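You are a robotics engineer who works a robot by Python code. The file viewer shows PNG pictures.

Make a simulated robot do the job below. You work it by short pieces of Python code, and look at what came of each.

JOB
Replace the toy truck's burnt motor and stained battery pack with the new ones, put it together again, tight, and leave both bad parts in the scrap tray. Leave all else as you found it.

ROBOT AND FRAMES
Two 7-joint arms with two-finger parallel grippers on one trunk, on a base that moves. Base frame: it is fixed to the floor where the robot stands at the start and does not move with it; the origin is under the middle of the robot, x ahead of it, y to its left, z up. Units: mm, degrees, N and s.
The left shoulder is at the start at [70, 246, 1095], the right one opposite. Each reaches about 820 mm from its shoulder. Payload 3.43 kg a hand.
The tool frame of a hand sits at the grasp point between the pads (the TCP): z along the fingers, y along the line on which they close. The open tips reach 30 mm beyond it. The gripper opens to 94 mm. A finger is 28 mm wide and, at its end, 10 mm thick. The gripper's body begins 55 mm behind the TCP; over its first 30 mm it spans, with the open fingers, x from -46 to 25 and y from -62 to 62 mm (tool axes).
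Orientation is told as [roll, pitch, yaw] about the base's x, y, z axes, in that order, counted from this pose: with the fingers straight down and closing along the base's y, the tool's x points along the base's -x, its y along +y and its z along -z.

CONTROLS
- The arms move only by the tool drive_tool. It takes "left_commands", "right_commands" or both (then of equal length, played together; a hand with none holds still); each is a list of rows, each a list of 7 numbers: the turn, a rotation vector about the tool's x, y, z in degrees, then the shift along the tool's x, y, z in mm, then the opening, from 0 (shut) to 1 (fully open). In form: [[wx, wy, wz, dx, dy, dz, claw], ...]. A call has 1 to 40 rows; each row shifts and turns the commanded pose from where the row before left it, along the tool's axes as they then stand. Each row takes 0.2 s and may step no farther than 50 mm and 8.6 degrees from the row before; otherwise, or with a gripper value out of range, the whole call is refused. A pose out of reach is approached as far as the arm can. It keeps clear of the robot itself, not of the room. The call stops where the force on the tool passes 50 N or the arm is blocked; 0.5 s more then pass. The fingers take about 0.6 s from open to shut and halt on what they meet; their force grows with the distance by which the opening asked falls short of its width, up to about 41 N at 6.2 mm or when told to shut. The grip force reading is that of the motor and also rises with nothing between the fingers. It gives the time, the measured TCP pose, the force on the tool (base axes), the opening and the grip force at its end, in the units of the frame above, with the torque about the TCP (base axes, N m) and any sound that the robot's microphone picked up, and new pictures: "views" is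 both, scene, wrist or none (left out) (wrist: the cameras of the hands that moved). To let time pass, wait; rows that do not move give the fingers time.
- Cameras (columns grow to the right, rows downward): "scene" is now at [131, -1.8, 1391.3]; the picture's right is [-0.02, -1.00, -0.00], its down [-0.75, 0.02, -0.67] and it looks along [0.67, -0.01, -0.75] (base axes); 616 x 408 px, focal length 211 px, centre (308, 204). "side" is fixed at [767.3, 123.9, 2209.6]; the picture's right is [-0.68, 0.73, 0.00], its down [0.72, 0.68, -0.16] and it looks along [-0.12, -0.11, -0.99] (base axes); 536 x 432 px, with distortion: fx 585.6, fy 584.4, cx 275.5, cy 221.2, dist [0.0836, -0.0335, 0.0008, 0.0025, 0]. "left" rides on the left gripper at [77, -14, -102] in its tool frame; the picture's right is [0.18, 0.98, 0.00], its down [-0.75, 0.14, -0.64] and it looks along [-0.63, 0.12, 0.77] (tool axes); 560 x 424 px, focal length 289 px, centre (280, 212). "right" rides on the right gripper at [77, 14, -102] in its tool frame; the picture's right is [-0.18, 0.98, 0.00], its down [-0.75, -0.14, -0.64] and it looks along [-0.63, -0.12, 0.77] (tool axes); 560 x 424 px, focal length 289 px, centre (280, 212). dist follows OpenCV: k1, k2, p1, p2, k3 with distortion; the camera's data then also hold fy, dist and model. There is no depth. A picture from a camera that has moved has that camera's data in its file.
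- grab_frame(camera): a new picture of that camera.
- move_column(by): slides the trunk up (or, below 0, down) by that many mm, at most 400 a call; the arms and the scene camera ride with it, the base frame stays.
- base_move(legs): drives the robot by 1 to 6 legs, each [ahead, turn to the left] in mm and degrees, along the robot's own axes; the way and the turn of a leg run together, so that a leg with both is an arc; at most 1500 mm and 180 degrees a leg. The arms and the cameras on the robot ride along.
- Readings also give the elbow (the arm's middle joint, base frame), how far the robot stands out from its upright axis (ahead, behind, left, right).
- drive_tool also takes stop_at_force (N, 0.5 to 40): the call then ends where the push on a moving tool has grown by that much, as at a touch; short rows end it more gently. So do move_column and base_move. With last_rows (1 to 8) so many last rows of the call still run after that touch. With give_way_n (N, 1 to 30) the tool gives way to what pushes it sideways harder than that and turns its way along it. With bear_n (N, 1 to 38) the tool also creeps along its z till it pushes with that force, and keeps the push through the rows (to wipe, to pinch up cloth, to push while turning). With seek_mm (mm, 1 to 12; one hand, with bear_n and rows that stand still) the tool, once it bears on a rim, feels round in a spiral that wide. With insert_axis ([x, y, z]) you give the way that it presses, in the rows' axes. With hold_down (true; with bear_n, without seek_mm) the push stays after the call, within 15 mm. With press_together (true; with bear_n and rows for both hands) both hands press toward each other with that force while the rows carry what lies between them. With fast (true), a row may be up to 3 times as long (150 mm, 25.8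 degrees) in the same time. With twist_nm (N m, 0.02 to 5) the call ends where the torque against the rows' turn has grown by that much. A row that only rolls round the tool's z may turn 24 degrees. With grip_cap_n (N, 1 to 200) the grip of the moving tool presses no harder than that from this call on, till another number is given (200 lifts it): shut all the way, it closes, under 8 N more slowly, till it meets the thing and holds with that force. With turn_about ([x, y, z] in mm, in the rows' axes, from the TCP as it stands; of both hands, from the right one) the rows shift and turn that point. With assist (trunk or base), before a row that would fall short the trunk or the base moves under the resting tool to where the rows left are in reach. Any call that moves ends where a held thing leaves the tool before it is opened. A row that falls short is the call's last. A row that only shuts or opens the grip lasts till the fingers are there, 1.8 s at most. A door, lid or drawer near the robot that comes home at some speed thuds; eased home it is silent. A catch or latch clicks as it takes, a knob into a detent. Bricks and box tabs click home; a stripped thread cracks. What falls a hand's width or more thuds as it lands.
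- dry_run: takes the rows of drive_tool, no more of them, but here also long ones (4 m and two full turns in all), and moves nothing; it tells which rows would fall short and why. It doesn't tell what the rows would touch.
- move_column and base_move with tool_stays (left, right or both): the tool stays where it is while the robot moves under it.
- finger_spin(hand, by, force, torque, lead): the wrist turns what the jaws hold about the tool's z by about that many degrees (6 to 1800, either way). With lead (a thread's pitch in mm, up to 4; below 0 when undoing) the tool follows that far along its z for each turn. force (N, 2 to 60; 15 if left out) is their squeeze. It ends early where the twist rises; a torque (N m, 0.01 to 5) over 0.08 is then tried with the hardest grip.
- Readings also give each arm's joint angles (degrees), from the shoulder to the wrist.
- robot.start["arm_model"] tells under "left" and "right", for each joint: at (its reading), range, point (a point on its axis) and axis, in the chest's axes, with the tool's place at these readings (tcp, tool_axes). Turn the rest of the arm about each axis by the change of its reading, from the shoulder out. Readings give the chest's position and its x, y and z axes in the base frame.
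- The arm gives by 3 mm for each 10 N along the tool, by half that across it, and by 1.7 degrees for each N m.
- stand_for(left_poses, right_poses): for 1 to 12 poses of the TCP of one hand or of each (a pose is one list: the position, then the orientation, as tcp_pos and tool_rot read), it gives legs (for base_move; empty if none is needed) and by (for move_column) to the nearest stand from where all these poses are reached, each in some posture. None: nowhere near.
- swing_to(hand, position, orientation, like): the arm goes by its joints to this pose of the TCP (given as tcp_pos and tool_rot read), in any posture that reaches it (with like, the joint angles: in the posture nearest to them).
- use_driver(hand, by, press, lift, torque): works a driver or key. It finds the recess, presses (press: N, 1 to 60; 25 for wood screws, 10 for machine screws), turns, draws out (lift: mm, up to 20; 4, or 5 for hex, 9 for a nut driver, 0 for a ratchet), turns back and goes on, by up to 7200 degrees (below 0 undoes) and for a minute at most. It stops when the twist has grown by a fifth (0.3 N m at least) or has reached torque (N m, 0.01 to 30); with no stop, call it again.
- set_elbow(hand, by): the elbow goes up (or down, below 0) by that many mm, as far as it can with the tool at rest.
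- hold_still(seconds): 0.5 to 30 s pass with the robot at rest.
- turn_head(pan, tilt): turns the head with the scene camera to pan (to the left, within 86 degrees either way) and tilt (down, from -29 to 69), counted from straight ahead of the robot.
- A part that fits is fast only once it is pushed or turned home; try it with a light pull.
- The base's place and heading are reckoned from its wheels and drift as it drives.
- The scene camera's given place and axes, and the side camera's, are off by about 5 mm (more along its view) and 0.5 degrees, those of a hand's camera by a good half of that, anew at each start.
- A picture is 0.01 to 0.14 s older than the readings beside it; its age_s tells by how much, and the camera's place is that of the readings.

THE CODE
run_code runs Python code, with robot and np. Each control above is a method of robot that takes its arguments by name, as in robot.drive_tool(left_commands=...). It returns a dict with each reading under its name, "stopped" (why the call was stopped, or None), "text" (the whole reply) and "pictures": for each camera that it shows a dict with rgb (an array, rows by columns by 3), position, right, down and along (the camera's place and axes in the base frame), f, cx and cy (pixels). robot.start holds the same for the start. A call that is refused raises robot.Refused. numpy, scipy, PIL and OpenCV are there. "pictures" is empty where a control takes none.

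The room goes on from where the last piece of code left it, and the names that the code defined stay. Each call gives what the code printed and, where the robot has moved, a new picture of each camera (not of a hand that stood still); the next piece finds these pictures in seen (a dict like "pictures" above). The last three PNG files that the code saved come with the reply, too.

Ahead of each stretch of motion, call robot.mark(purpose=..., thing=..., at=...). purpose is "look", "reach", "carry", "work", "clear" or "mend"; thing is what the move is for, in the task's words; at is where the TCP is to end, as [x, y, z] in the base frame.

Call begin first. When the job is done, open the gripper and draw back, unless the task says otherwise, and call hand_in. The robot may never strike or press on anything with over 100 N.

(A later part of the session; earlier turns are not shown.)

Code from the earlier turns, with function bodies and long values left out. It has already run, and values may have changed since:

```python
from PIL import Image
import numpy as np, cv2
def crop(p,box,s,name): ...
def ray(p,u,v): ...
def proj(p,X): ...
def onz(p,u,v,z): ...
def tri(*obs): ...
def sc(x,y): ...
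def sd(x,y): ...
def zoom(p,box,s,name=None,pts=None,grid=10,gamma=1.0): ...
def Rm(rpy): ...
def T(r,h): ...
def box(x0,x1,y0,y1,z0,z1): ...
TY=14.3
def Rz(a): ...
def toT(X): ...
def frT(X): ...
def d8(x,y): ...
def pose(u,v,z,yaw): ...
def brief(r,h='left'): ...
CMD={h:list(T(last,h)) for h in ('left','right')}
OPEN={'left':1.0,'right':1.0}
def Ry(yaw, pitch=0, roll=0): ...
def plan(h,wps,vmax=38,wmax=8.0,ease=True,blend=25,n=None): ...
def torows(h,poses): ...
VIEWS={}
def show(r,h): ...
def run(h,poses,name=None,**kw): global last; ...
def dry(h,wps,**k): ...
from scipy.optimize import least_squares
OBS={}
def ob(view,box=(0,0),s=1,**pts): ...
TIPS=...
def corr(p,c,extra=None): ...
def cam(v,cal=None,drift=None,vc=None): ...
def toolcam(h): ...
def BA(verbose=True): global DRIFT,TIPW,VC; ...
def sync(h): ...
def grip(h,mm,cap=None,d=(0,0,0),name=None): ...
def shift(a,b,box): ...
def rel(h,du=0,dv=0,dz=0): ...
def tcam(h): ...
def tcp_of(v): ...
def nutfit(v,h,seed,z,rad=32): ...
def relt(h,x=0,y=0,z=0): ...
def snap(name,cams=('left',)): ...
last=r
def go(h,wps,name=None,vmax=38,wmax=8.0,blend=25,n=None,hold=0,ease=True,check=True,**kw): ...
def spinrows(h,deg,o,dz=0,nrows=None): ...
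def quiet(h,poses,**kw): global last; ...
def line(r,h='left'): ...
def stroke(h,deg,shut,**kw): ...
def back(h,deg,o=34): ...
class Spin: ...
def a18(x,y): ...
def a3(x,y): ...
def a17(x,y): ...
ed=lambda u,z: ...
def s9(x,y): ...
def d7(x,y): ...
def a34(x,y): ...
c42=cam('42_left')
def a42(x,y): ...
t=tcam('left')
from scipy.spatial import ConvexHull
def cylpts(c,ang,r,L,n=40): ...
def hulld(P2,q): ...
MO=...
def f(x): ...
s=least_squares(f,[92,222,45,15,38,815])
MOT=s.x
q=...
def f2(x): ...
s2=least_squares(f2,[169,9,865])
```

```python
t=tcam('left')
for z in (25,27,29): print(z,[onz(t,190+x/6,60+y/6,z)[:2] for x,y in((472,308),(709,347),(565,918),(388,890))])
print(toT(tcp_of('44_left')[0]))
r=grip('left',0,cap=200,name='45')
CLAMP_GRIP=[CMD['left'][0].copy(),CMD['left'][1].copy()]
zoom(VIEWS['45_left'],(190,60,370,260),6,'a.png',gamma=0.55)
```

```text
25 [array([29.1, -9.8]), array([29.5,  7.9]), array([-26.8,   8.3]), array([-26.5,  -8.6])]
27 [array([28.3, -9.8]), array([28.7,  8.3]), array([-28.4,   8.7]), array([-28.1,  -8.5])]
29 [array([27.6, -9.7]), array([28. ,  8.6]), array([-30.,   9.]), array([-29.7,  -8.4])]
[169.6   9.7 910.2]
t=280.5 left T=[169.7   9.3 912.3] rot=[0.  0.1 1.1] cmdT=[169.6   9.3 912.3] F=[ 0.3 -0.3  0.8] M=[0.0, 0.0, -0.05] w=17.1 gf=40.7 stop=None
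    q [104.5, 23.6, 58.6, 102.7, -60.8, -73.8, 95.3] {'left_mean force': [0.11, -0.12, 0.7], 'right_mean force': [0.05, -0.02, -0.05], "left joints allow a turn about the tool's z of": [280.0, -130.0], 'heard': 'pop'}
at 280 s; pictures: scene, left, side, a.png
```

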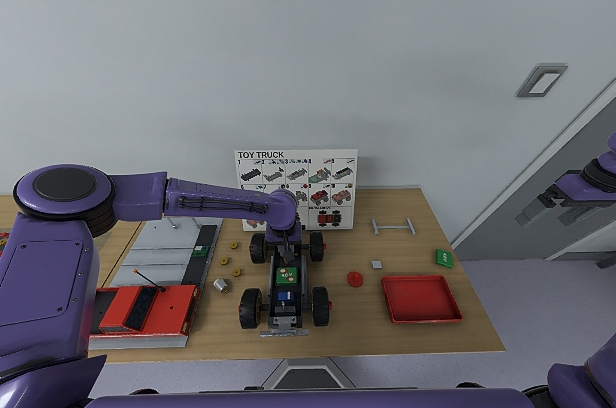

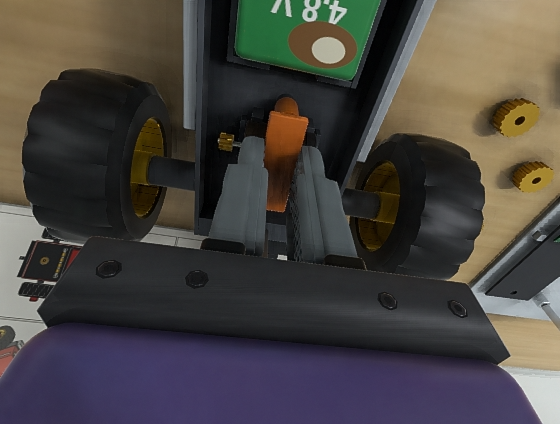

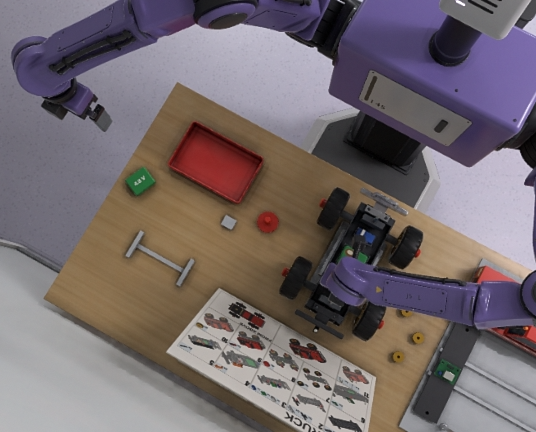

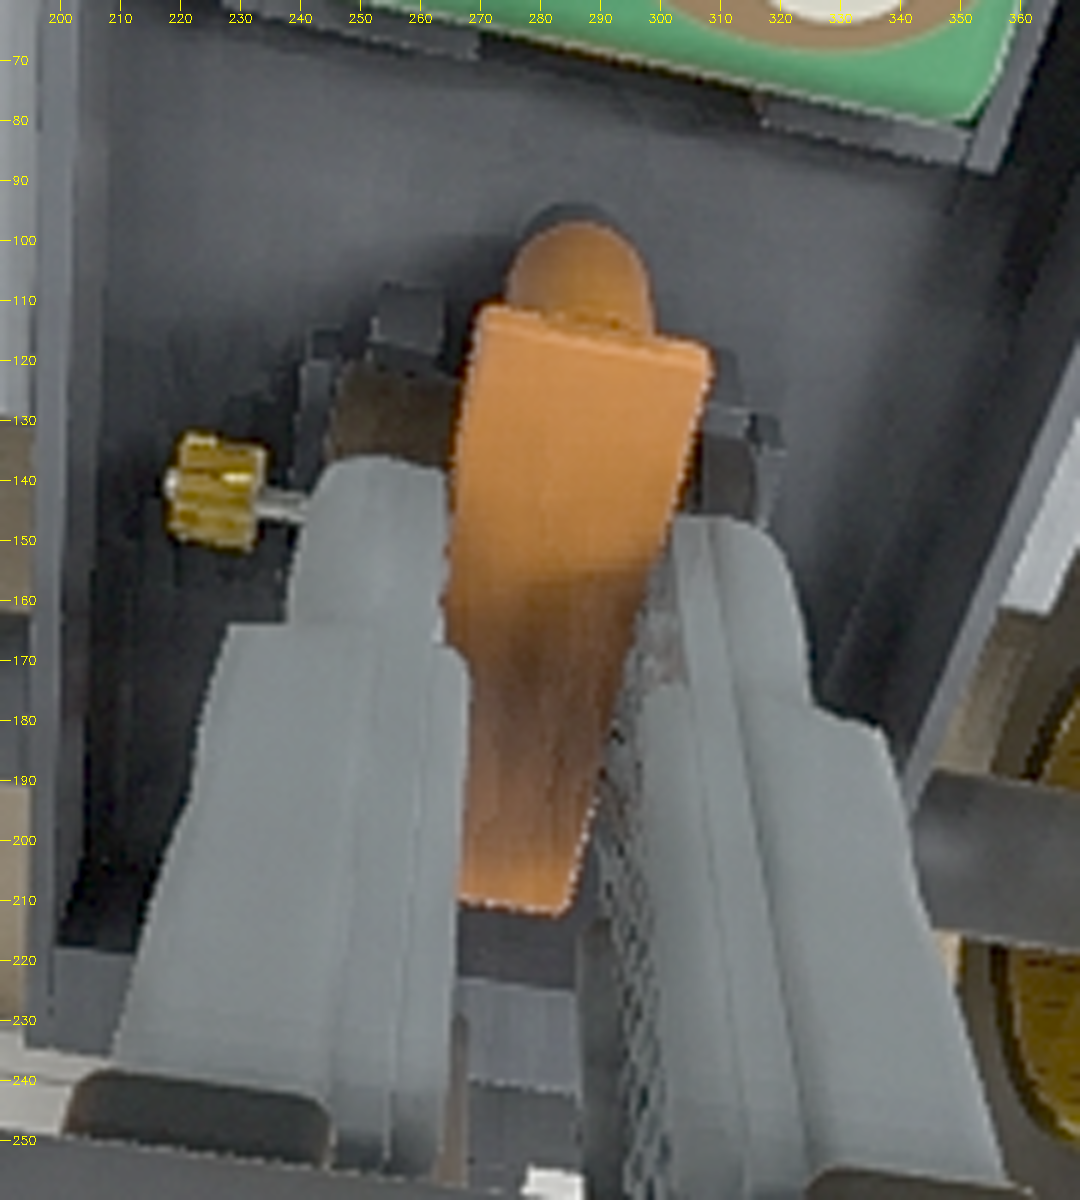

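```python
robot.mark(purpose='work',thing='motor clamp',at=list(rel('left',dz=30)))
r=go('left',[(rel('left',dz=30),None,None)],'46',n=7,ease=False,stop_at_force=8)
print(shift(VIEWS['45_left'],VIEWS['46_left'],(268,104,312,128)))
zoom(VIEWS['46_left'],(190,40,370,240),6,'a.png',gamma=0.55)
```

```text
t=282.6 left T=[169.1   9.5 941.9] rot=[0.  0.1 1.1] cmdT=[169.6   9.3 942.3] F=[-0.4 -1.1 -0.2] M=[0.05, -0.0, -0.02] w=16.7 gf=41.4 stop=None
    q [108.5, 24.3, 59.3, 104.0, -56.4, -76.0, 95.1] {"left joints allow a turn about the tool's z of": [290.0, -130.0]}
[-0.15, -0.24, 0.93]
at 283 s; pictures: scene, left, side, a.png
```

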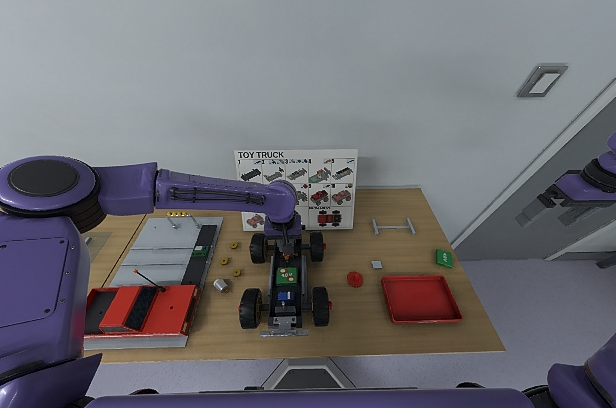

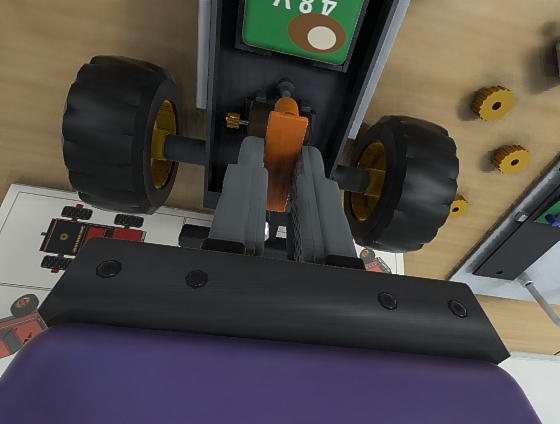

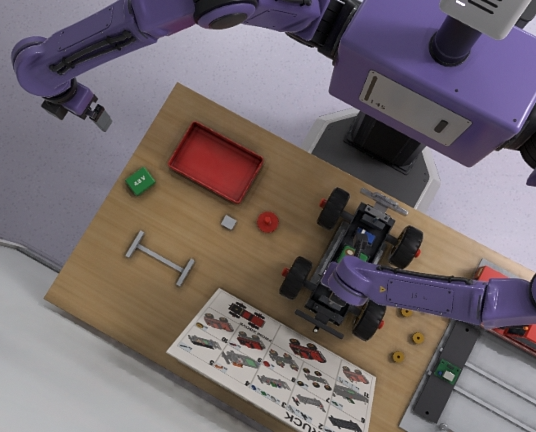

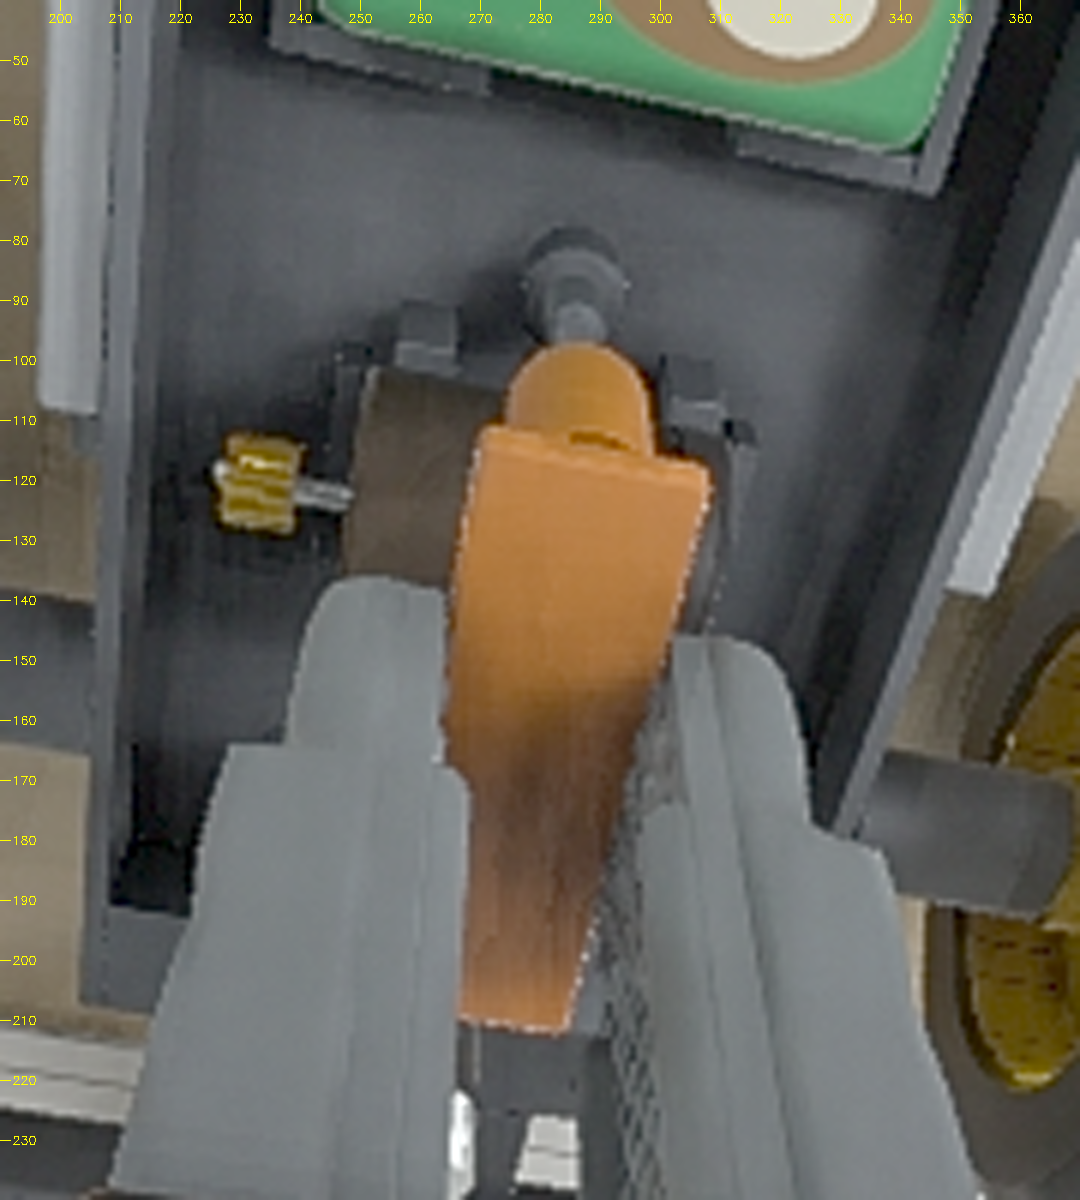

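```python
robot.mark(purpose='carry',thing='motor clamp',at=list(frT([283,240,853])))
wp=[(rel('left',dz=35),None,None),(frT([235,200,970]),None,None),(frT([283,240,925]),None,None),(frT([283,240,868]),None,None)]
r=go('left',wp,'47',vmax=32,blend=20)
r=go('left',[(rel('left',dz=-24),None,None)],'48',n=12,ease=False,stop_at_force=2)
print(shift(VIEWS['45_left'],VIEWS['48_left'],(268,104,312,128)))
zoom(VIEWS['48_left'],(190,40,370,240),6,'a.png',gamma=0.7)
```

```text
t=285.8 left T=[280.6 241.3 867.1] rot=[0.  0.1 1.1] cmdT=[283. 240. 868.] F=[ 0.1  0.3 -0.1] M=[-0.02, 0.06, 0.01] w=16.7 gf=41.2 stop=None
    q [94.7, 44.0, 58.6, 79.6, -59.8, -74.5, 54.7] {"left joints allow a turn about the tool's z of": [230.0, -180.0]}
t=288.6 left T=[281.6 239.1 850.8] rot=[0.  0.1 1.1] cmdT=[281.6 239.1 850.8] F=[ 0.2 -0.7 -0.4] M=[-0.02, -0.01, 0.01] w=16.7 gf=41.0 stop=stopped in row 11 (left hand): the force on the tool changed by as much as was asked; the commanded pose now lies on the row's line, as far along as the tool got
    q [93.0, 42.7, 57.9, 77.8, -60.5, -72.1, 53.5] {"left joints allow a turn about the tool's z of": [230.0, -180.0], 'stopped in row 11 (left hand)': "the force on the tool changed by as much as was asked; the commanded pose now lies on the row's line, as far along as the tool got"}
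[0.68, 0.2, 0.8]
at 289 s; pictures: scene, left, side, a.png
```

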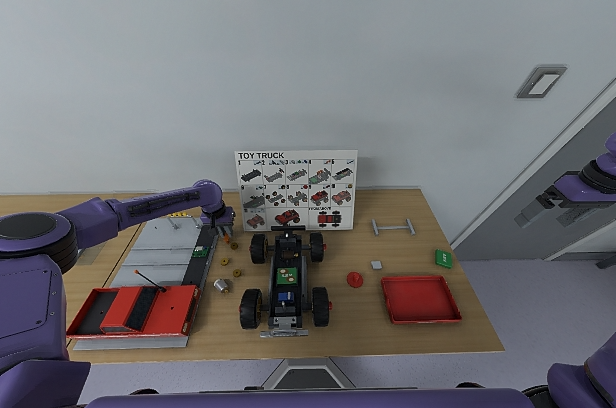

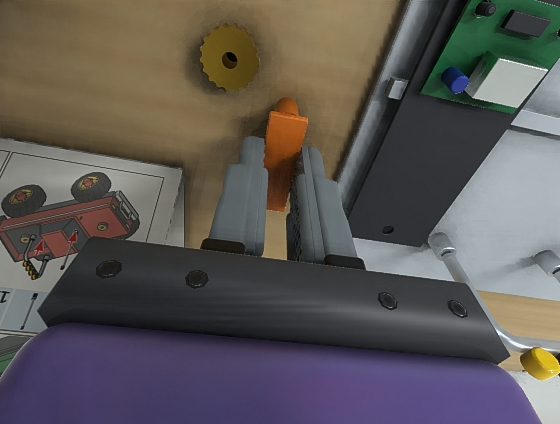

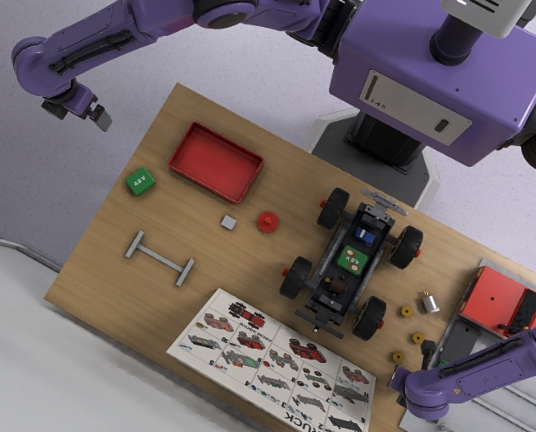

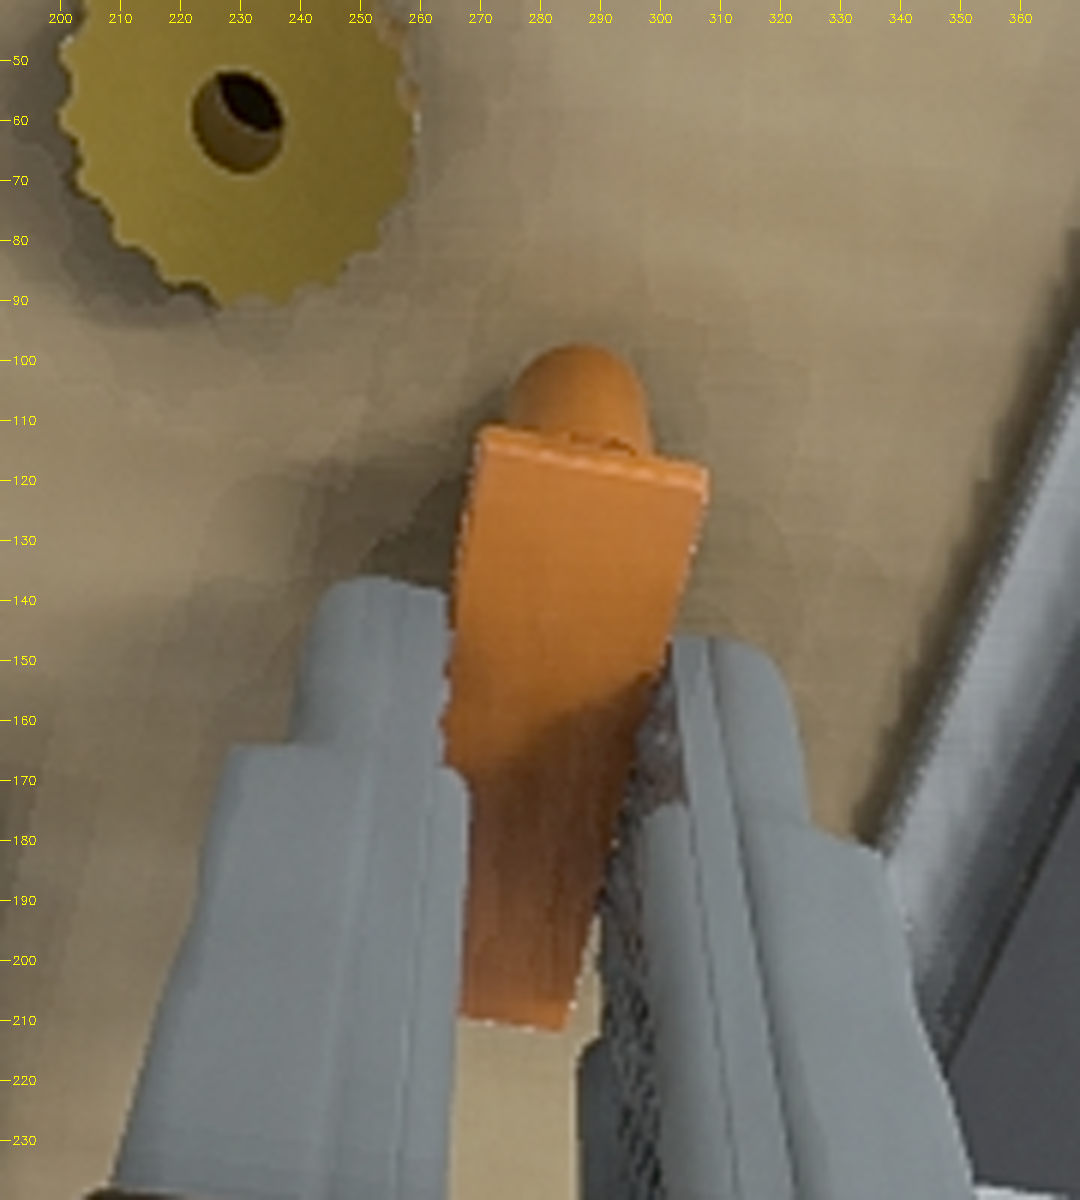

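```python
t=tcam('left')
def onx(c,u,v,x):
    o,d=ray(c,u,v);return o+d*(x-o[0])/d[0]
for x in (22,23,24):
    print(x,[ (n,941.5-round(onx(t,*uv,x)[2],1)) for n,uv in dict(pin=(286.3,94.5),shoulder=(286,89),base=(285.5,85),leg=(286,107.5)).items()])
c46,c44=cam('46_left'),cam('44_left')
print('saddle top',toT(tri((c46,190+428/6,40+355/6),(c44,190+405/6,60+358/6),(c42,220+390/9,60+310/9))[0]))
zoom(VIEWS['48_scene'],(265,230,310,275),22,'a.png',gamma=0.5)
snap('48',('side',));zoom(VIEWS['48_side'],(312,262,362,312),20,'b.png',gamma=0.5)
zoom(VIEWS['46_left'],(235,70,325,140),12,'c.png',gamma=0.45)
```

```text
22 [('pin', np.float64(865.9)), ('shoulder', np.float64(855.4)), ('base', np.float64(847.2)), ('leg', np.float64(887.5))]
23 [('pin', np.float64(869.1)), ('shoulder', np.float64(858.8)), ('base', np.float64(850.8)), ('leg', np.float64(890.4))]
24 [('pin', np.float64(872.4)), ('shoulder', np.float64(862.3)), ('base', np.float64(854.4)), ('leg', np.float64(893.2))]
saddle top [147.7  -4.9 879.5]
at 289 s; pictures: a.png, b.png, c.png
```

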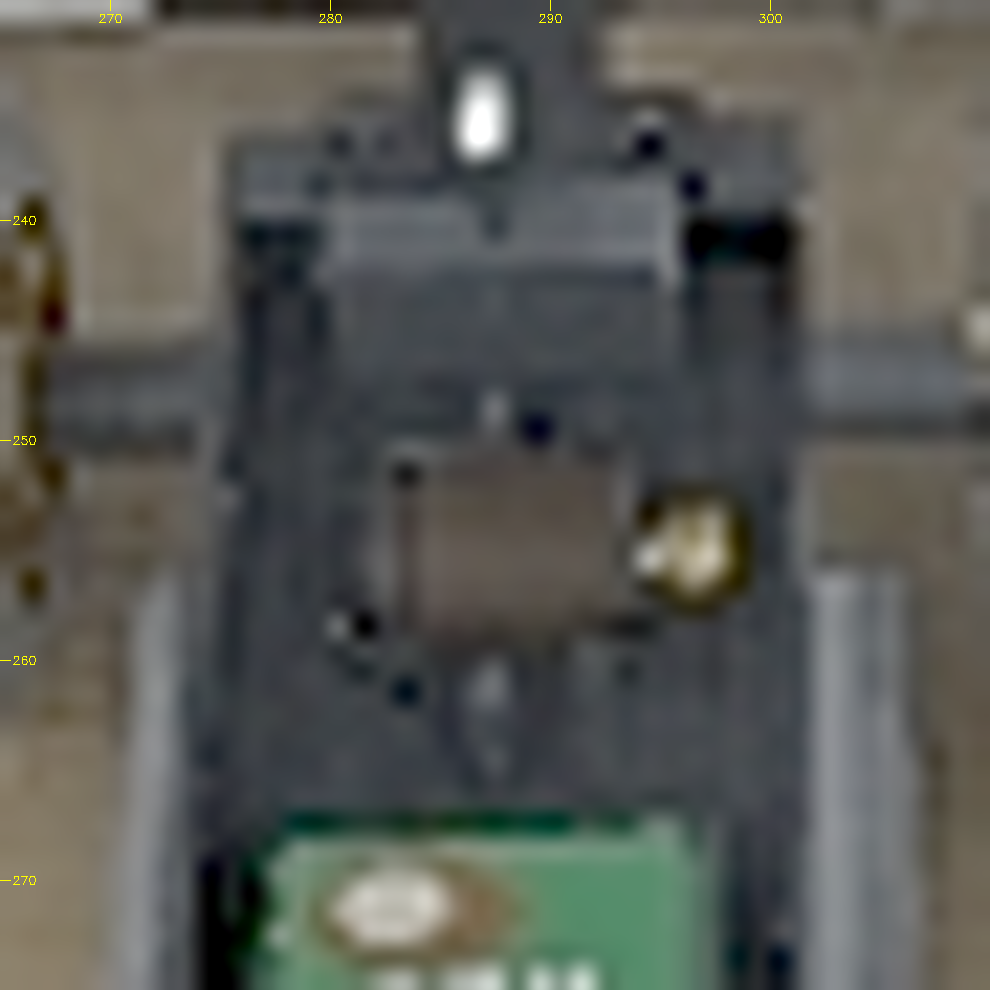

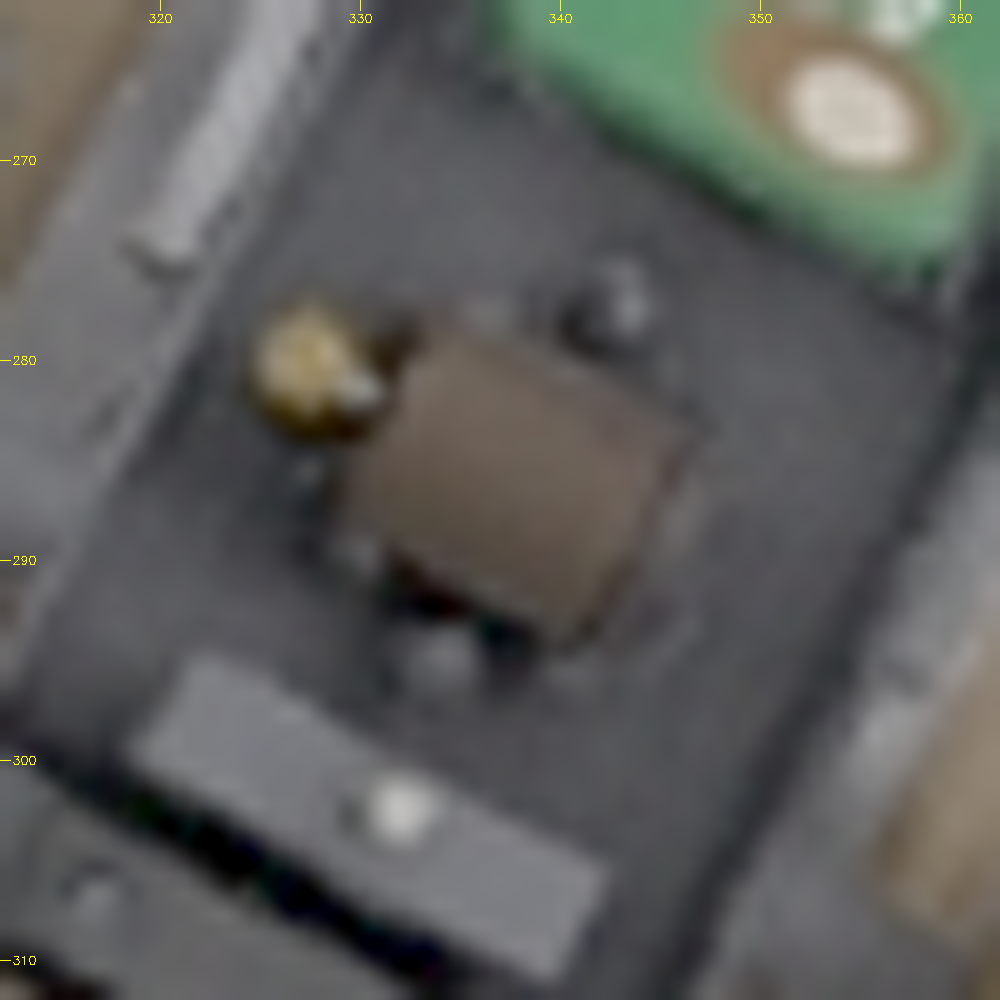

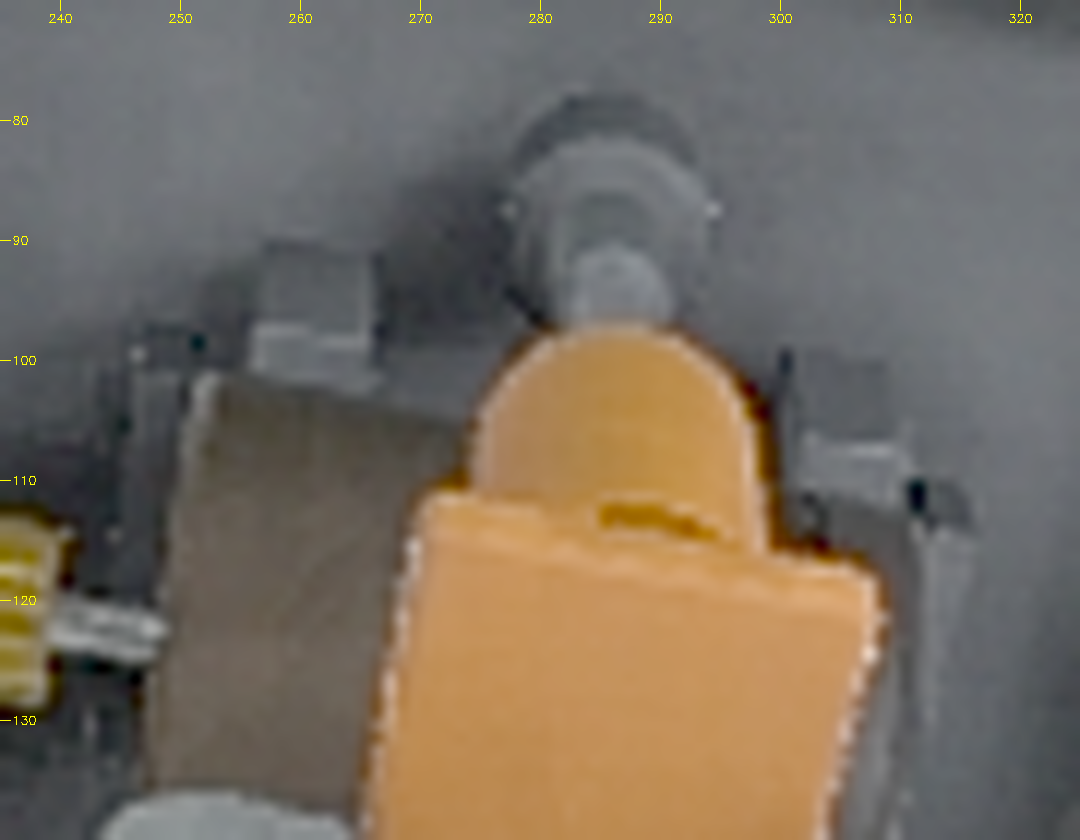

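```python
def go2(wl,wr,name=None,**kw):
    global last
    pk={k:kw.pop(k) for k in ('vmax','wmax','blend') if k in kw}
    N=max(len(plan('left',wl,**pk)),len(plan('right',wr,**pk)))
    pl,pr=plan('left',wl,n=N,**pk),plan('right',wr,n=N,**pk)
    a=dict(left_commands=torows('left',pl),right_commands=torows('right',pr))
    t=robot.dry_run(**a)['text']
    if 'every row is in reach' not in t: raise RuntimeError(t)
    r=robot.drive_tool(**a,views='both',**kw);last=r
    for h,p in(('left',pl),('right',pr)):
        CMD[h]=list(T(r,h)) if r['stopped'] else [p[-1][0],p[-1][1]];OPEN[h]=p[-1][2];show(r,h)
    for k,v in r['pictures'].items():
        v['tcp']=T(r,k) if k in('left','right') else None;VIEWS[name+'_'+k]=v
    return r
CLAMP_PARK=[CMD['left'][0].copy(),CMD['left'][1].copy()]
robot.mark(purpose='clear',thing='motor clamp',at=list(rel('left',dz=40)))
r=grip('left',28,name='49')
sync('right')
robot.mark(purpose='reach',thing='burnt motor',at=list(frT([168.5,9,903])))
wl=[(rel('left',dz=40),None,None),(frT([200,232,915]),Ry(-15),40),(frT([95.6,219.5,905]),Ry(-41),50),(frT([95.6,219.5,885]),None,None)]
wr=[(frT([150,-250,1040]),Ry(1),70),(frT([168.5,9,995]),None,50),(frT([168.5,9,948]),None,None)]
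r=go2(wl,wr,'50',blend=20)
zoom(VIEWS['50_right'],(160,0,410,260),5,'a.png',gamma=0.55)
zoom(VIEWS['50_left'],(190,40,370,240),6,'b.png',gamma=0.8)
```

```text
t=289.2 left T=[280.4 239.8 849.3] rot=[0.  0.1 1.1] cmdT=[281.6 239.1 850.8] F=[-0.4 -0.4 -0.9] M=[0.01, 0.02, 0.02] w=27.6 gf=0.0 stop=None
    q [93.1, 42.8, 57.8, 78.1, -60.6, -72.0, 53.6] {'left_mean force': [0.32, 0.01, 0.18], 'right_mean force': [-0.18, -0.25, 0.01], "left joints allow a turn about the tool's z of": [230.0, -180.0]}
t=294.5 left T=[ 94.4 220.1 883.3] rot=[  0.   -0.2 -40.8] cmdT=[ 95.6 219.5 885. ] F=[ 0.3  0.3 -0.4] M=[0.0, 0.01, 0.02] w=50.1 gf=0.1 stop=None
    q [103.8, 70.8, 51.6, 126.9, -79.8, -79.1, 39.0] {"left joints allow a turn about the tool's z of": [210.0, -130.0], "right joints allow a turn about the tool's z of": [20.0, -280.0]}
t=294.5 right T=[166.8   9.1 948.4] rot=[0.1 0.2 1. ] cmdT=[168.5   9.  948. ] F=[-0.6 -0.7 -0.3] M=[0.01, 0.01, -0.01] w=49.9 gf=0.0 stop=None
    q [126.4, -13.5, 40.2, 87.0, -18.9, -55.7, 73.0] {"left joints allow a turn about the tool's z of": [210.0, -130.0], "right joints allow a turn about the tool's z of": [20.0, -280.0]}
at 295 s; pictures: scene, right, left, side, a.png, b.png
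```

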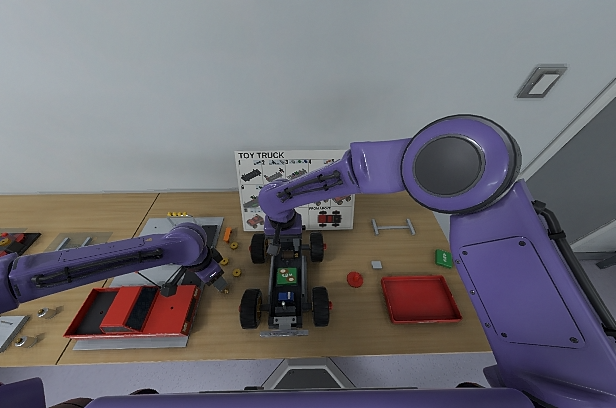

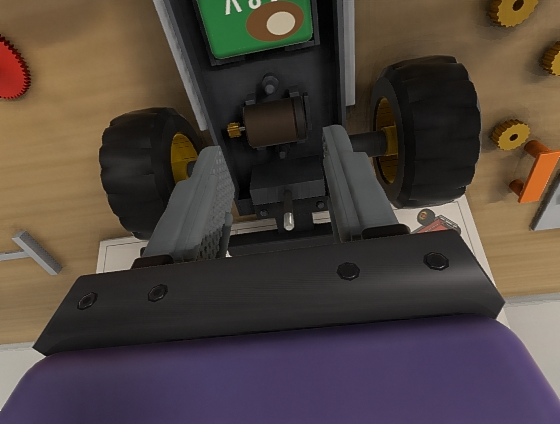

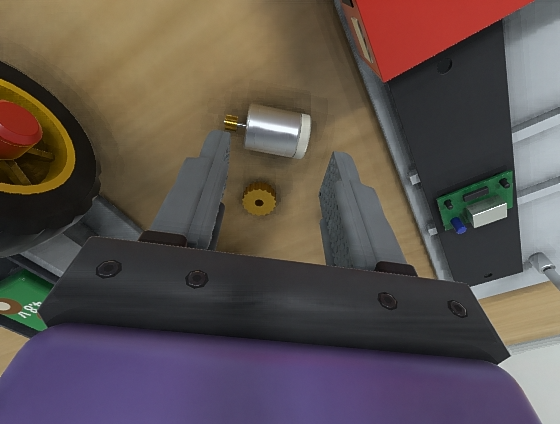

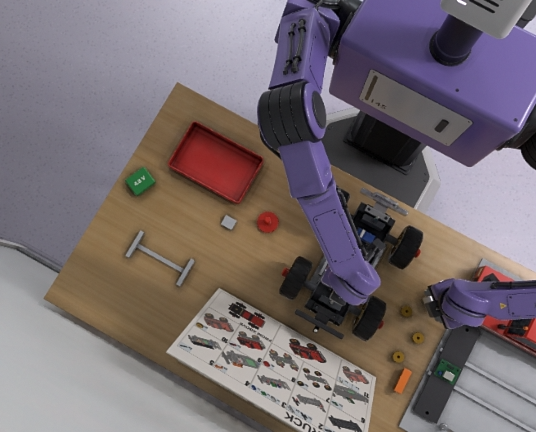

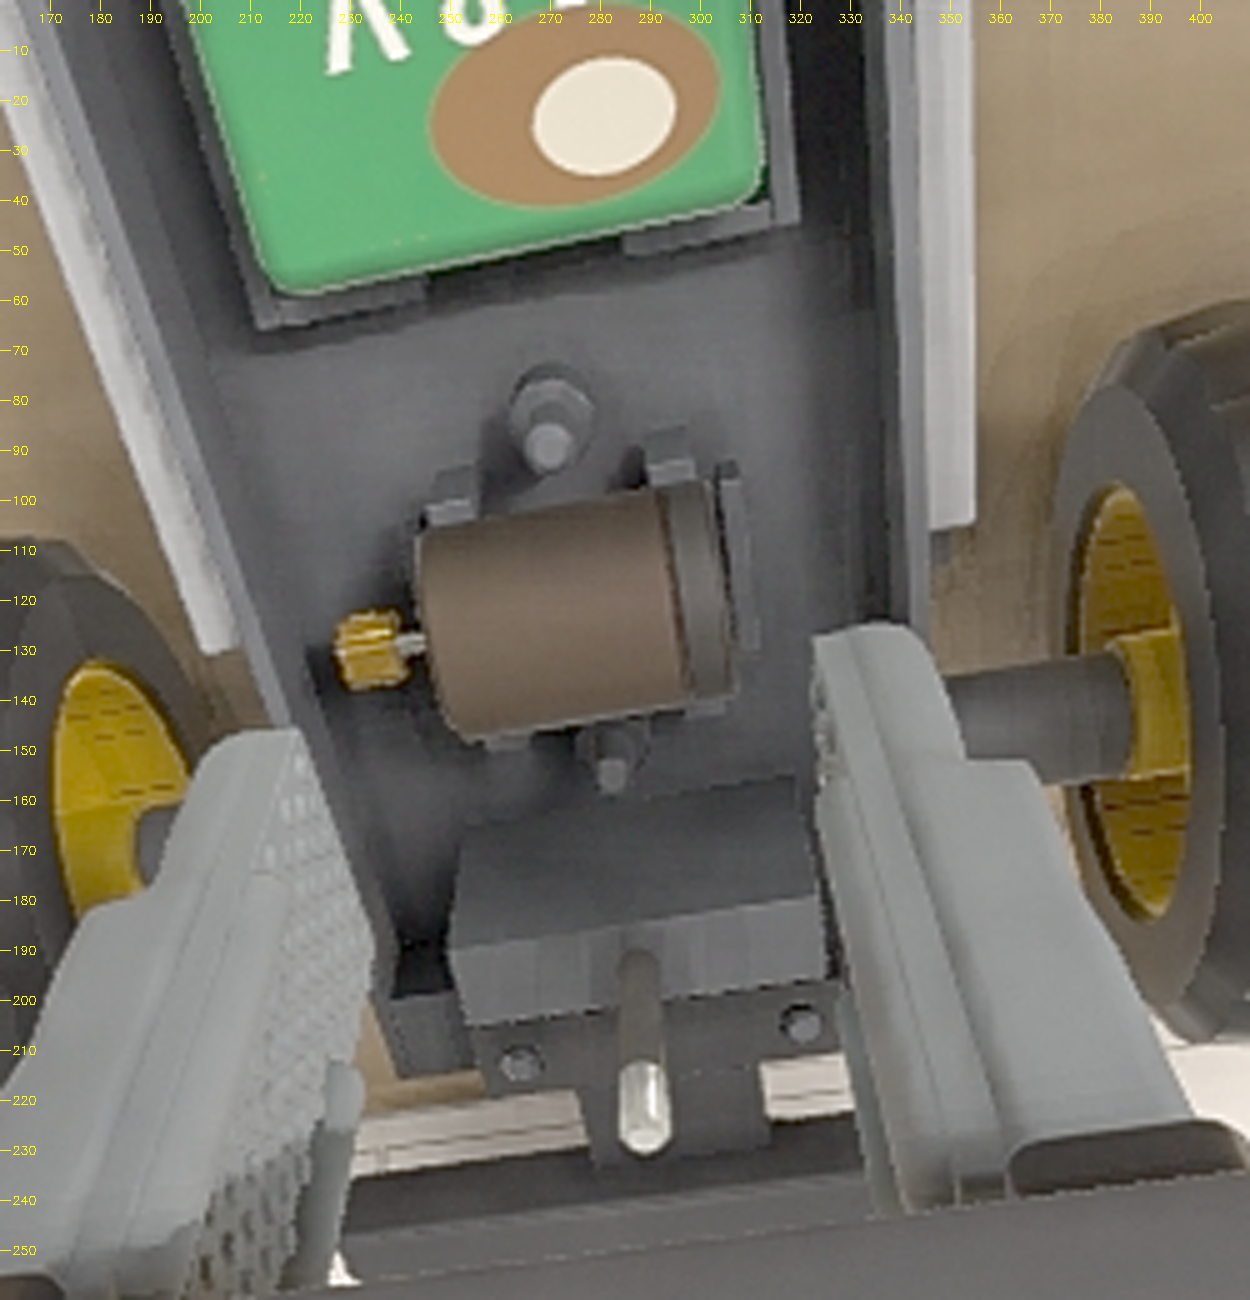

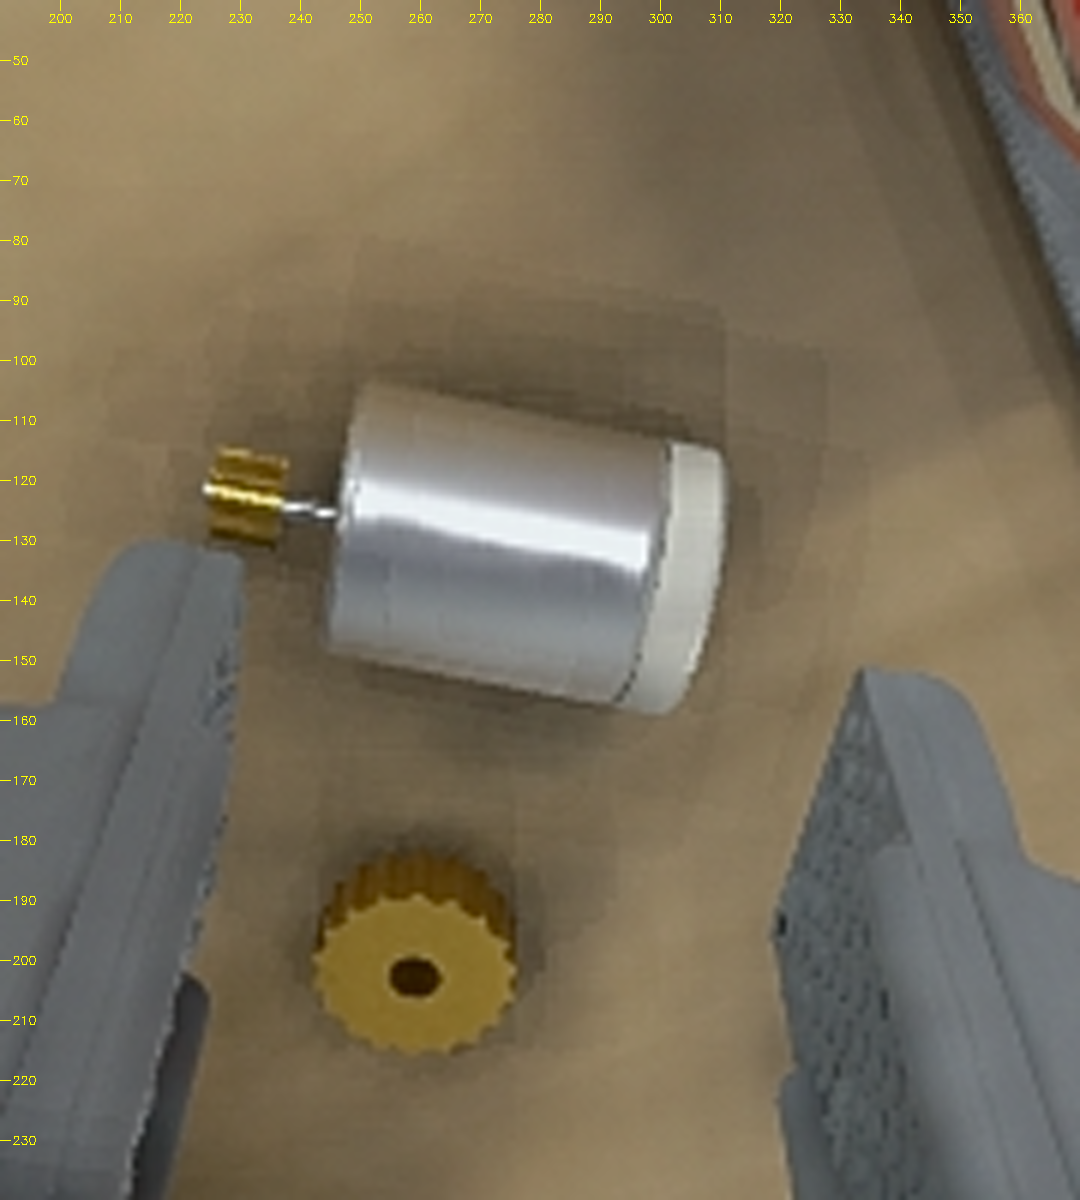

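```python
ob('50_right',(160,0),5,pinion=(372,650),stain=(604,116),crL=(800,222),crR=(257,329),blkL=(814,898),blkR=(450,949),studR=(646,1131),bhL=(802,1023),bhR=(521,1065),post=(549,448),post2=(612,774),stepL=(975,524),stepR=(204,654))
ob('42_left',(160,0),5,pinion=(384,577),stain=(812,175),crL=(930,346),crR=(391,224),blkL=(728,955),studR=(529,1138),bhL=(653,1071),bhR=(374,1026),stepL=(973,672),stepR=(205,518))
ob('46_left',(190,40),6,pinion=(260,483),crL=(936,196),crR=(266,47),post=(579,327),stepL=(991,598),stepR=(40,409))
ob('44_left',(190,60),6,pinion=(215,489),crL=(995,173),stepL=(1043,615))
ob('39_scene',(230,215),9,pinion=(597,356),stain=(473,504),blkL=(449,246),blkR=(594,243),studR=(511,176),nutR=(34,272),nutF=(59,517))
ob('39_side',(275,180),7,pinion=(368,700),stain=(557,613),blkL=(471,879),blkR=(325,800),studR=(399,858),nutF=(923,919),snut=(1002,1105),bhL=(416,957),bhR=(293,887))
ob('50_left',(190,40),6,nutF=(414,976))
ob('48_left',(190,40),6,nutR=(238,122))
ob('24_left',snut=(403,84.7),nutR=(505,154.5))
ob('50_right',snut=(575,0)); del OBS['50_right','snut']
a=zoom(VIEWS['50_right'],(470,0,560,160),7,gamma=0.8);b=zoom(VIEWS['42_left'],(440,70,530,230),7,gamma=0.8)
Image.fromarray(np.hstack([a,b])).save('a.png')
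```

```text
at 295 s; pictures: a.png
```

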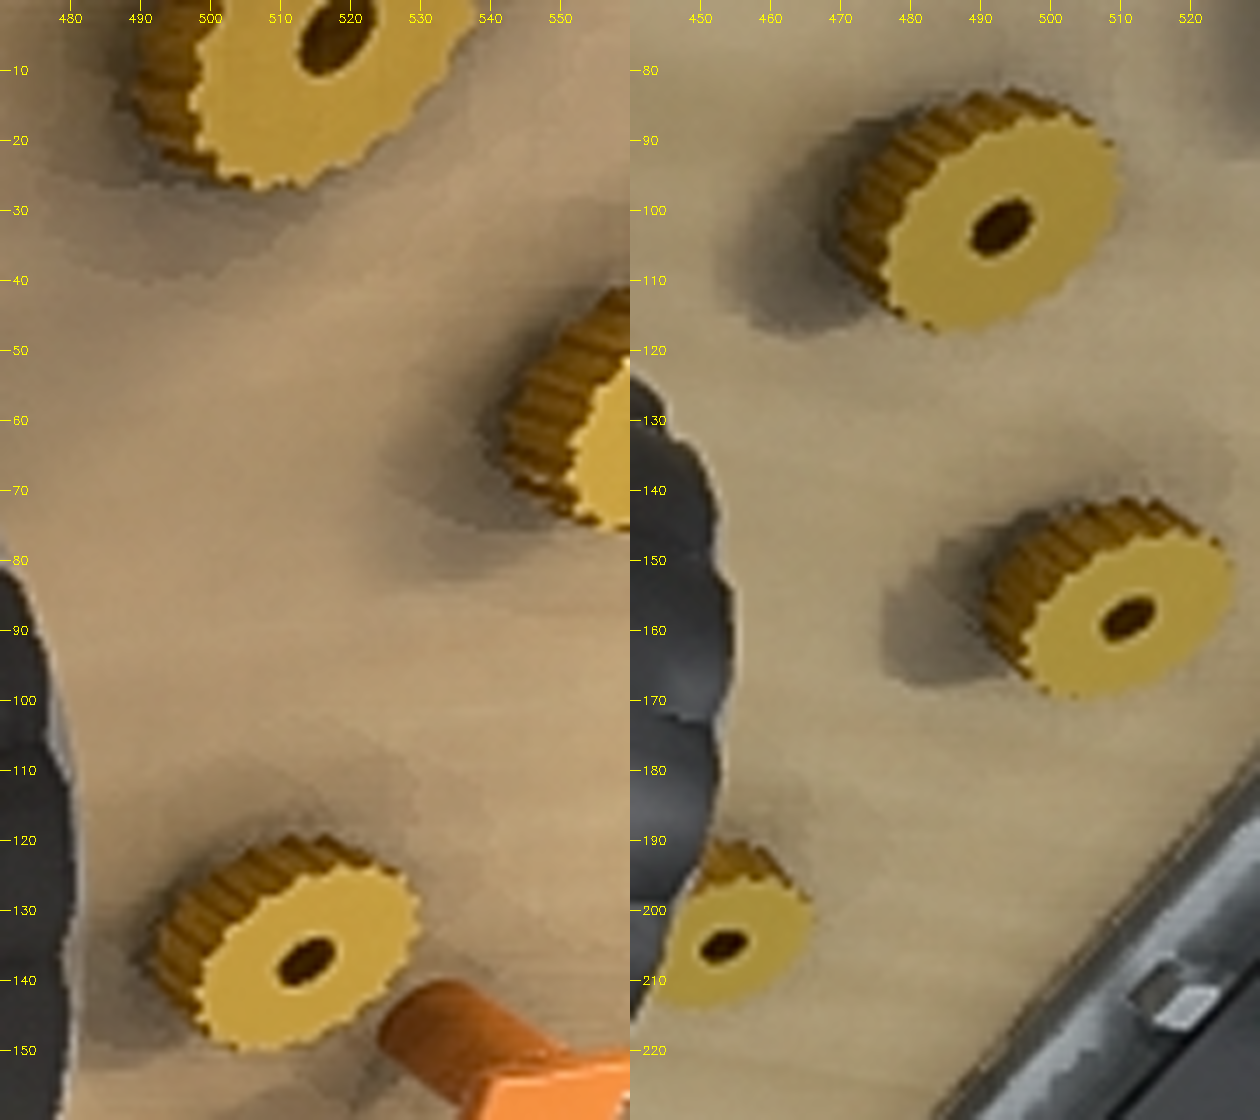

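```python
ob('50_right',(470,0),7,nutF=(338,32),nutR=(306,961))
ob('42_left',(440-90,70),7,nutF=(1001,227),snut=(1128,619),nutR=(724,946))
TIPS['right']+=[((322.5,127),(1,25)),((219.5,146),(1,-25)),((234.5,194),(-1,-25))]
TIPS['left']+=[((230.5,132.5),(1,-25)),((333.7,151),(1,25)),((318.5,196),(-1,25))]
import time;t0=time.time()
BA(['pinion','stain','crL','crR','blkL','blkR','studR','bhL','bhR','post','nutF','nutR','snut','stepL','stepR','bat','sq'])
print(time.time()-t0)
def motfit(v,q,z0,ang=91,free=True,r=None,L_=None):
    """motor in the tool's frame: x,y,depth,angle"""
    t=tcam(v.split('_')[-1]);r=r or MR;L_=L_ or ML
    th=np.linspace(0,2*np.pi,48,endpoint=False)
    def pts(x):
        a=Rz(x[3])[:,1];b=Rz(x[3])[:,0];ring=r*(np.outer(np.cos(th),b)+np.outer(np.sin(th),[0,0,1]))
        return np.vstack([x[:3]+ring+a*L_/2,x[:3]+ring-a*L_/2])
    s=least_squares(lambda x:np.r_[hulld(proj(t,pts(x)),q),(x[2]-z0)*(0.01 if free else 5)],[0,0,z0,0]);return np.round(s.x,2).tolist(),round(float(np.std(s.fun)),2)
MR,ML=14.0,37.0
qr=[(160+x/5,y/5) for x,y in((430,533),(540,507),(690,479),(712,505),(728,580),(735,660),(728,692),(600,718),(475,741),(448,715),(425,640),(416,570))]
ql=[(190+x/6,40+y/6) for x,y in((368,381),(540,415),(705,447),(724,470),(722,560),(700,660),(660,715),(500,685),(332,650),(333,580),(348,450))]
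for MR,ML in((13.5,36),(14,37),(14,38)):
    print(MR,ML,motfit('50_right',qr,82),motfit('50_left',ql,70))
print(toT(tcp_of('50_right')[0]),toT(tcp_of('50_left')[0]))
```

```text
left [0.75, -0.37, 1.88, 0.2, 0.2, -0.1] +- [0.33, 0.43, 0.6, 0.1, 0.08, 0.08]
right [1.57, 1.24, 2.78, -0.14, 0.14, 0.0] +- [0.55, 0.65, 0.82, 0.19, 0.16, 0.12]
scene [-2.77, 10.98, 7.53, -0.31, -0.07, -0.28] +- [1.21, 1.9, 1.43, 0.15, 0.1, 0.11]
side [2.12, 6.3, 1.35, -0.23, 0.01, -0.52] +- [3.0, 3.31, 2.5, 0.15, 0.13, 0.09]
drift [-1.9 -0.   0.1] tipw 13.97043252996304
0_left rms 0.26 {}
0_scene rms 0.54 {'hoodFR': [-0.4, -1.5], 'tabFR': [0.8, -1.0]}
0_side rms 0.44 {}
1_left rms 0.39 {}
1_right rms 0.28 {}
1_scene rms 0.62 {'gear': [0.3, -1.3], 'tabFR': [-1.2, 0.7]}
24_left rms 0.16 {}
2_left rms 0.35 {}
39_scene rms 0.33 {}
39_side rms 0.23 {}
3_left rms 0.28 {}
42_left rms 0.28 {}
44_left rms 0.27 {}
46_left rms 0.30 {}
48_left rms 0.14 {}
50_left rms 0.08 {}
50_right rms 0.29 {}
6_left rms 0.35 {}
6_scene rms 0.24 {}
tipsleft rms 1.68 {0: [-1.2, -0.7], 3: [1.1, 2.5], 4: [1.6, -0.0], 5: [-1.4, -0.7], 6: [-1.3, -1.5]}
tipsright rms 1.90 {1: [1.1, 2.1], 2: [-0.4, 1.6], 4: [1.7, -2.2]}
bat [ 174.9 -528.3  813.7] [1.1 1.  2.2]
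bhL [234.7  31.9 875.2] [1.  0.6 1.5]
bhR [234.5 -12.1 876.1] [1.1 0.4 1.5]
blkL [204.5  34.8 885.3] [0.9 0.6 1.6]
blkR [206.1 -16.2 883.5] [1.1 0.5 1.8]
crL [129.4  41.6 859.1] [0.4 0.7 2.4]
crR [129.9 -23.7 859.5] [0.7 0.4 3. ]
nutF [136.9 179.2 811.6] [0.4 0.5 0.9]
nutR [238.7 209.6 811.4] [0.4 0.4 0.9]
pinion [168.9 -19.4 865.4] [0.8 0.3 1.8]
post [145.6   9.3 870.2] [0.9 0.5 3.1]
snut [178.4 229.8 811.3] [0.4 0.4 0.9]
sq [ 157.7 -292.6  803.6] [1.  1.2 1.7]
stain [114.4  21.1 867.2] [0.4 0.4 2.4]
stepL [166.6  60.9 862.4] [0.8 1.  2.3]
stepR [166.7 -42.6 863.4] [1.5 0.6 3.2]
studR [212.5   9.7 919.3] [1.  0.5 1.3]
9.755632400512695
13.5 36 ([0.66, 0.32, 78.9, -0.94], 0.48) ([1.8, -1.16, 66.44, -0.39], 0.39)
14 37 ([-1.64, -0.15, 84.48, -0.94], 0.57) ([-0.51, -0.78, 71.56, -0.46], 0.4)
14 38 ([-2.88, -0.46, 87.54, -0.94], 0.34) ([-1.87, -0.52, 74.81, -0.21], 0.43)
[167.4   9.4 949.6] [ 95.4 220.3 882.6]
at 295 s; pictures: none, as the robot has not moved
```

```python
MR,ML=13.8,36.7
robot.mark(purpose='reach',thing='burnt motor',at=list(relt('right',-0.9,-0.1,46)))
r=go('right',[(relt('right',-0.9,-0.1,36),CMD['right'][1]@Rz(-0.6),46)],vmax=16)
r=go('right',[(relt('right',0,0,10),None,None)],'51',n=4,ease=False,stop_at_force=2)
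if not r['stopped']:
    r=grip('right',0,cap=30,name='52')
    zoom(VIEWS['52_right'],(190,60,370,260),6,'a.png',gamma=0.55)
```

```text
t=295.9 right T=[169.1   9.  911.2] rot=[0.1 0.2 1.5] cmdT=[169.4   8.9 912. ] F=[1.2 0.7 0.5] M=[0.04, -0.0, 0.02] w=46.5 gf=0.0 stop=None
    q [120.7, -14.7, 38.5, 84.9, -23.6, -52.6, 73.4] {"right joints allow a turn about the tool's z of": [30.0, -280.0]}
t=297.2 right T=[168.7   9.3 902.9] rot=[0.1 0.2 1.5] cmdT=[169.4   8.9 902. ] F=[-0.8  0.3 -0.5] M=[0.02, 0.0, -0.02] w=46.5 gf=0.0 stop=None
    q [118.1, -13.6, 39.7, 84.2, -27.5, -53.2, 75.9] {"right joints allow a turn about the tool's z of": [40.0, -280.0]}
t=298.4 right T=[168.9   8.9 902.9] rot=[0.2 0.1 1.5] cmdT=[169.4   8.9 902. ] F=[0.2 0.3 0.3] M=[0.02, -0.01, -0.01] w=37.2 gf=23.9 stop=None
    q [118.2, -13.5, 39.6, 84.3, -27.6, -53.0, 75.7] {'left_mean force': [-0.1, -0.07, 0.14], 'right_mean force': [0.33, 0.33, 0.25], "right joints allow a turn about the tool's z of": [40.0, -280.0]}
at 298 s; pictures: scene, right, side, a.png
```

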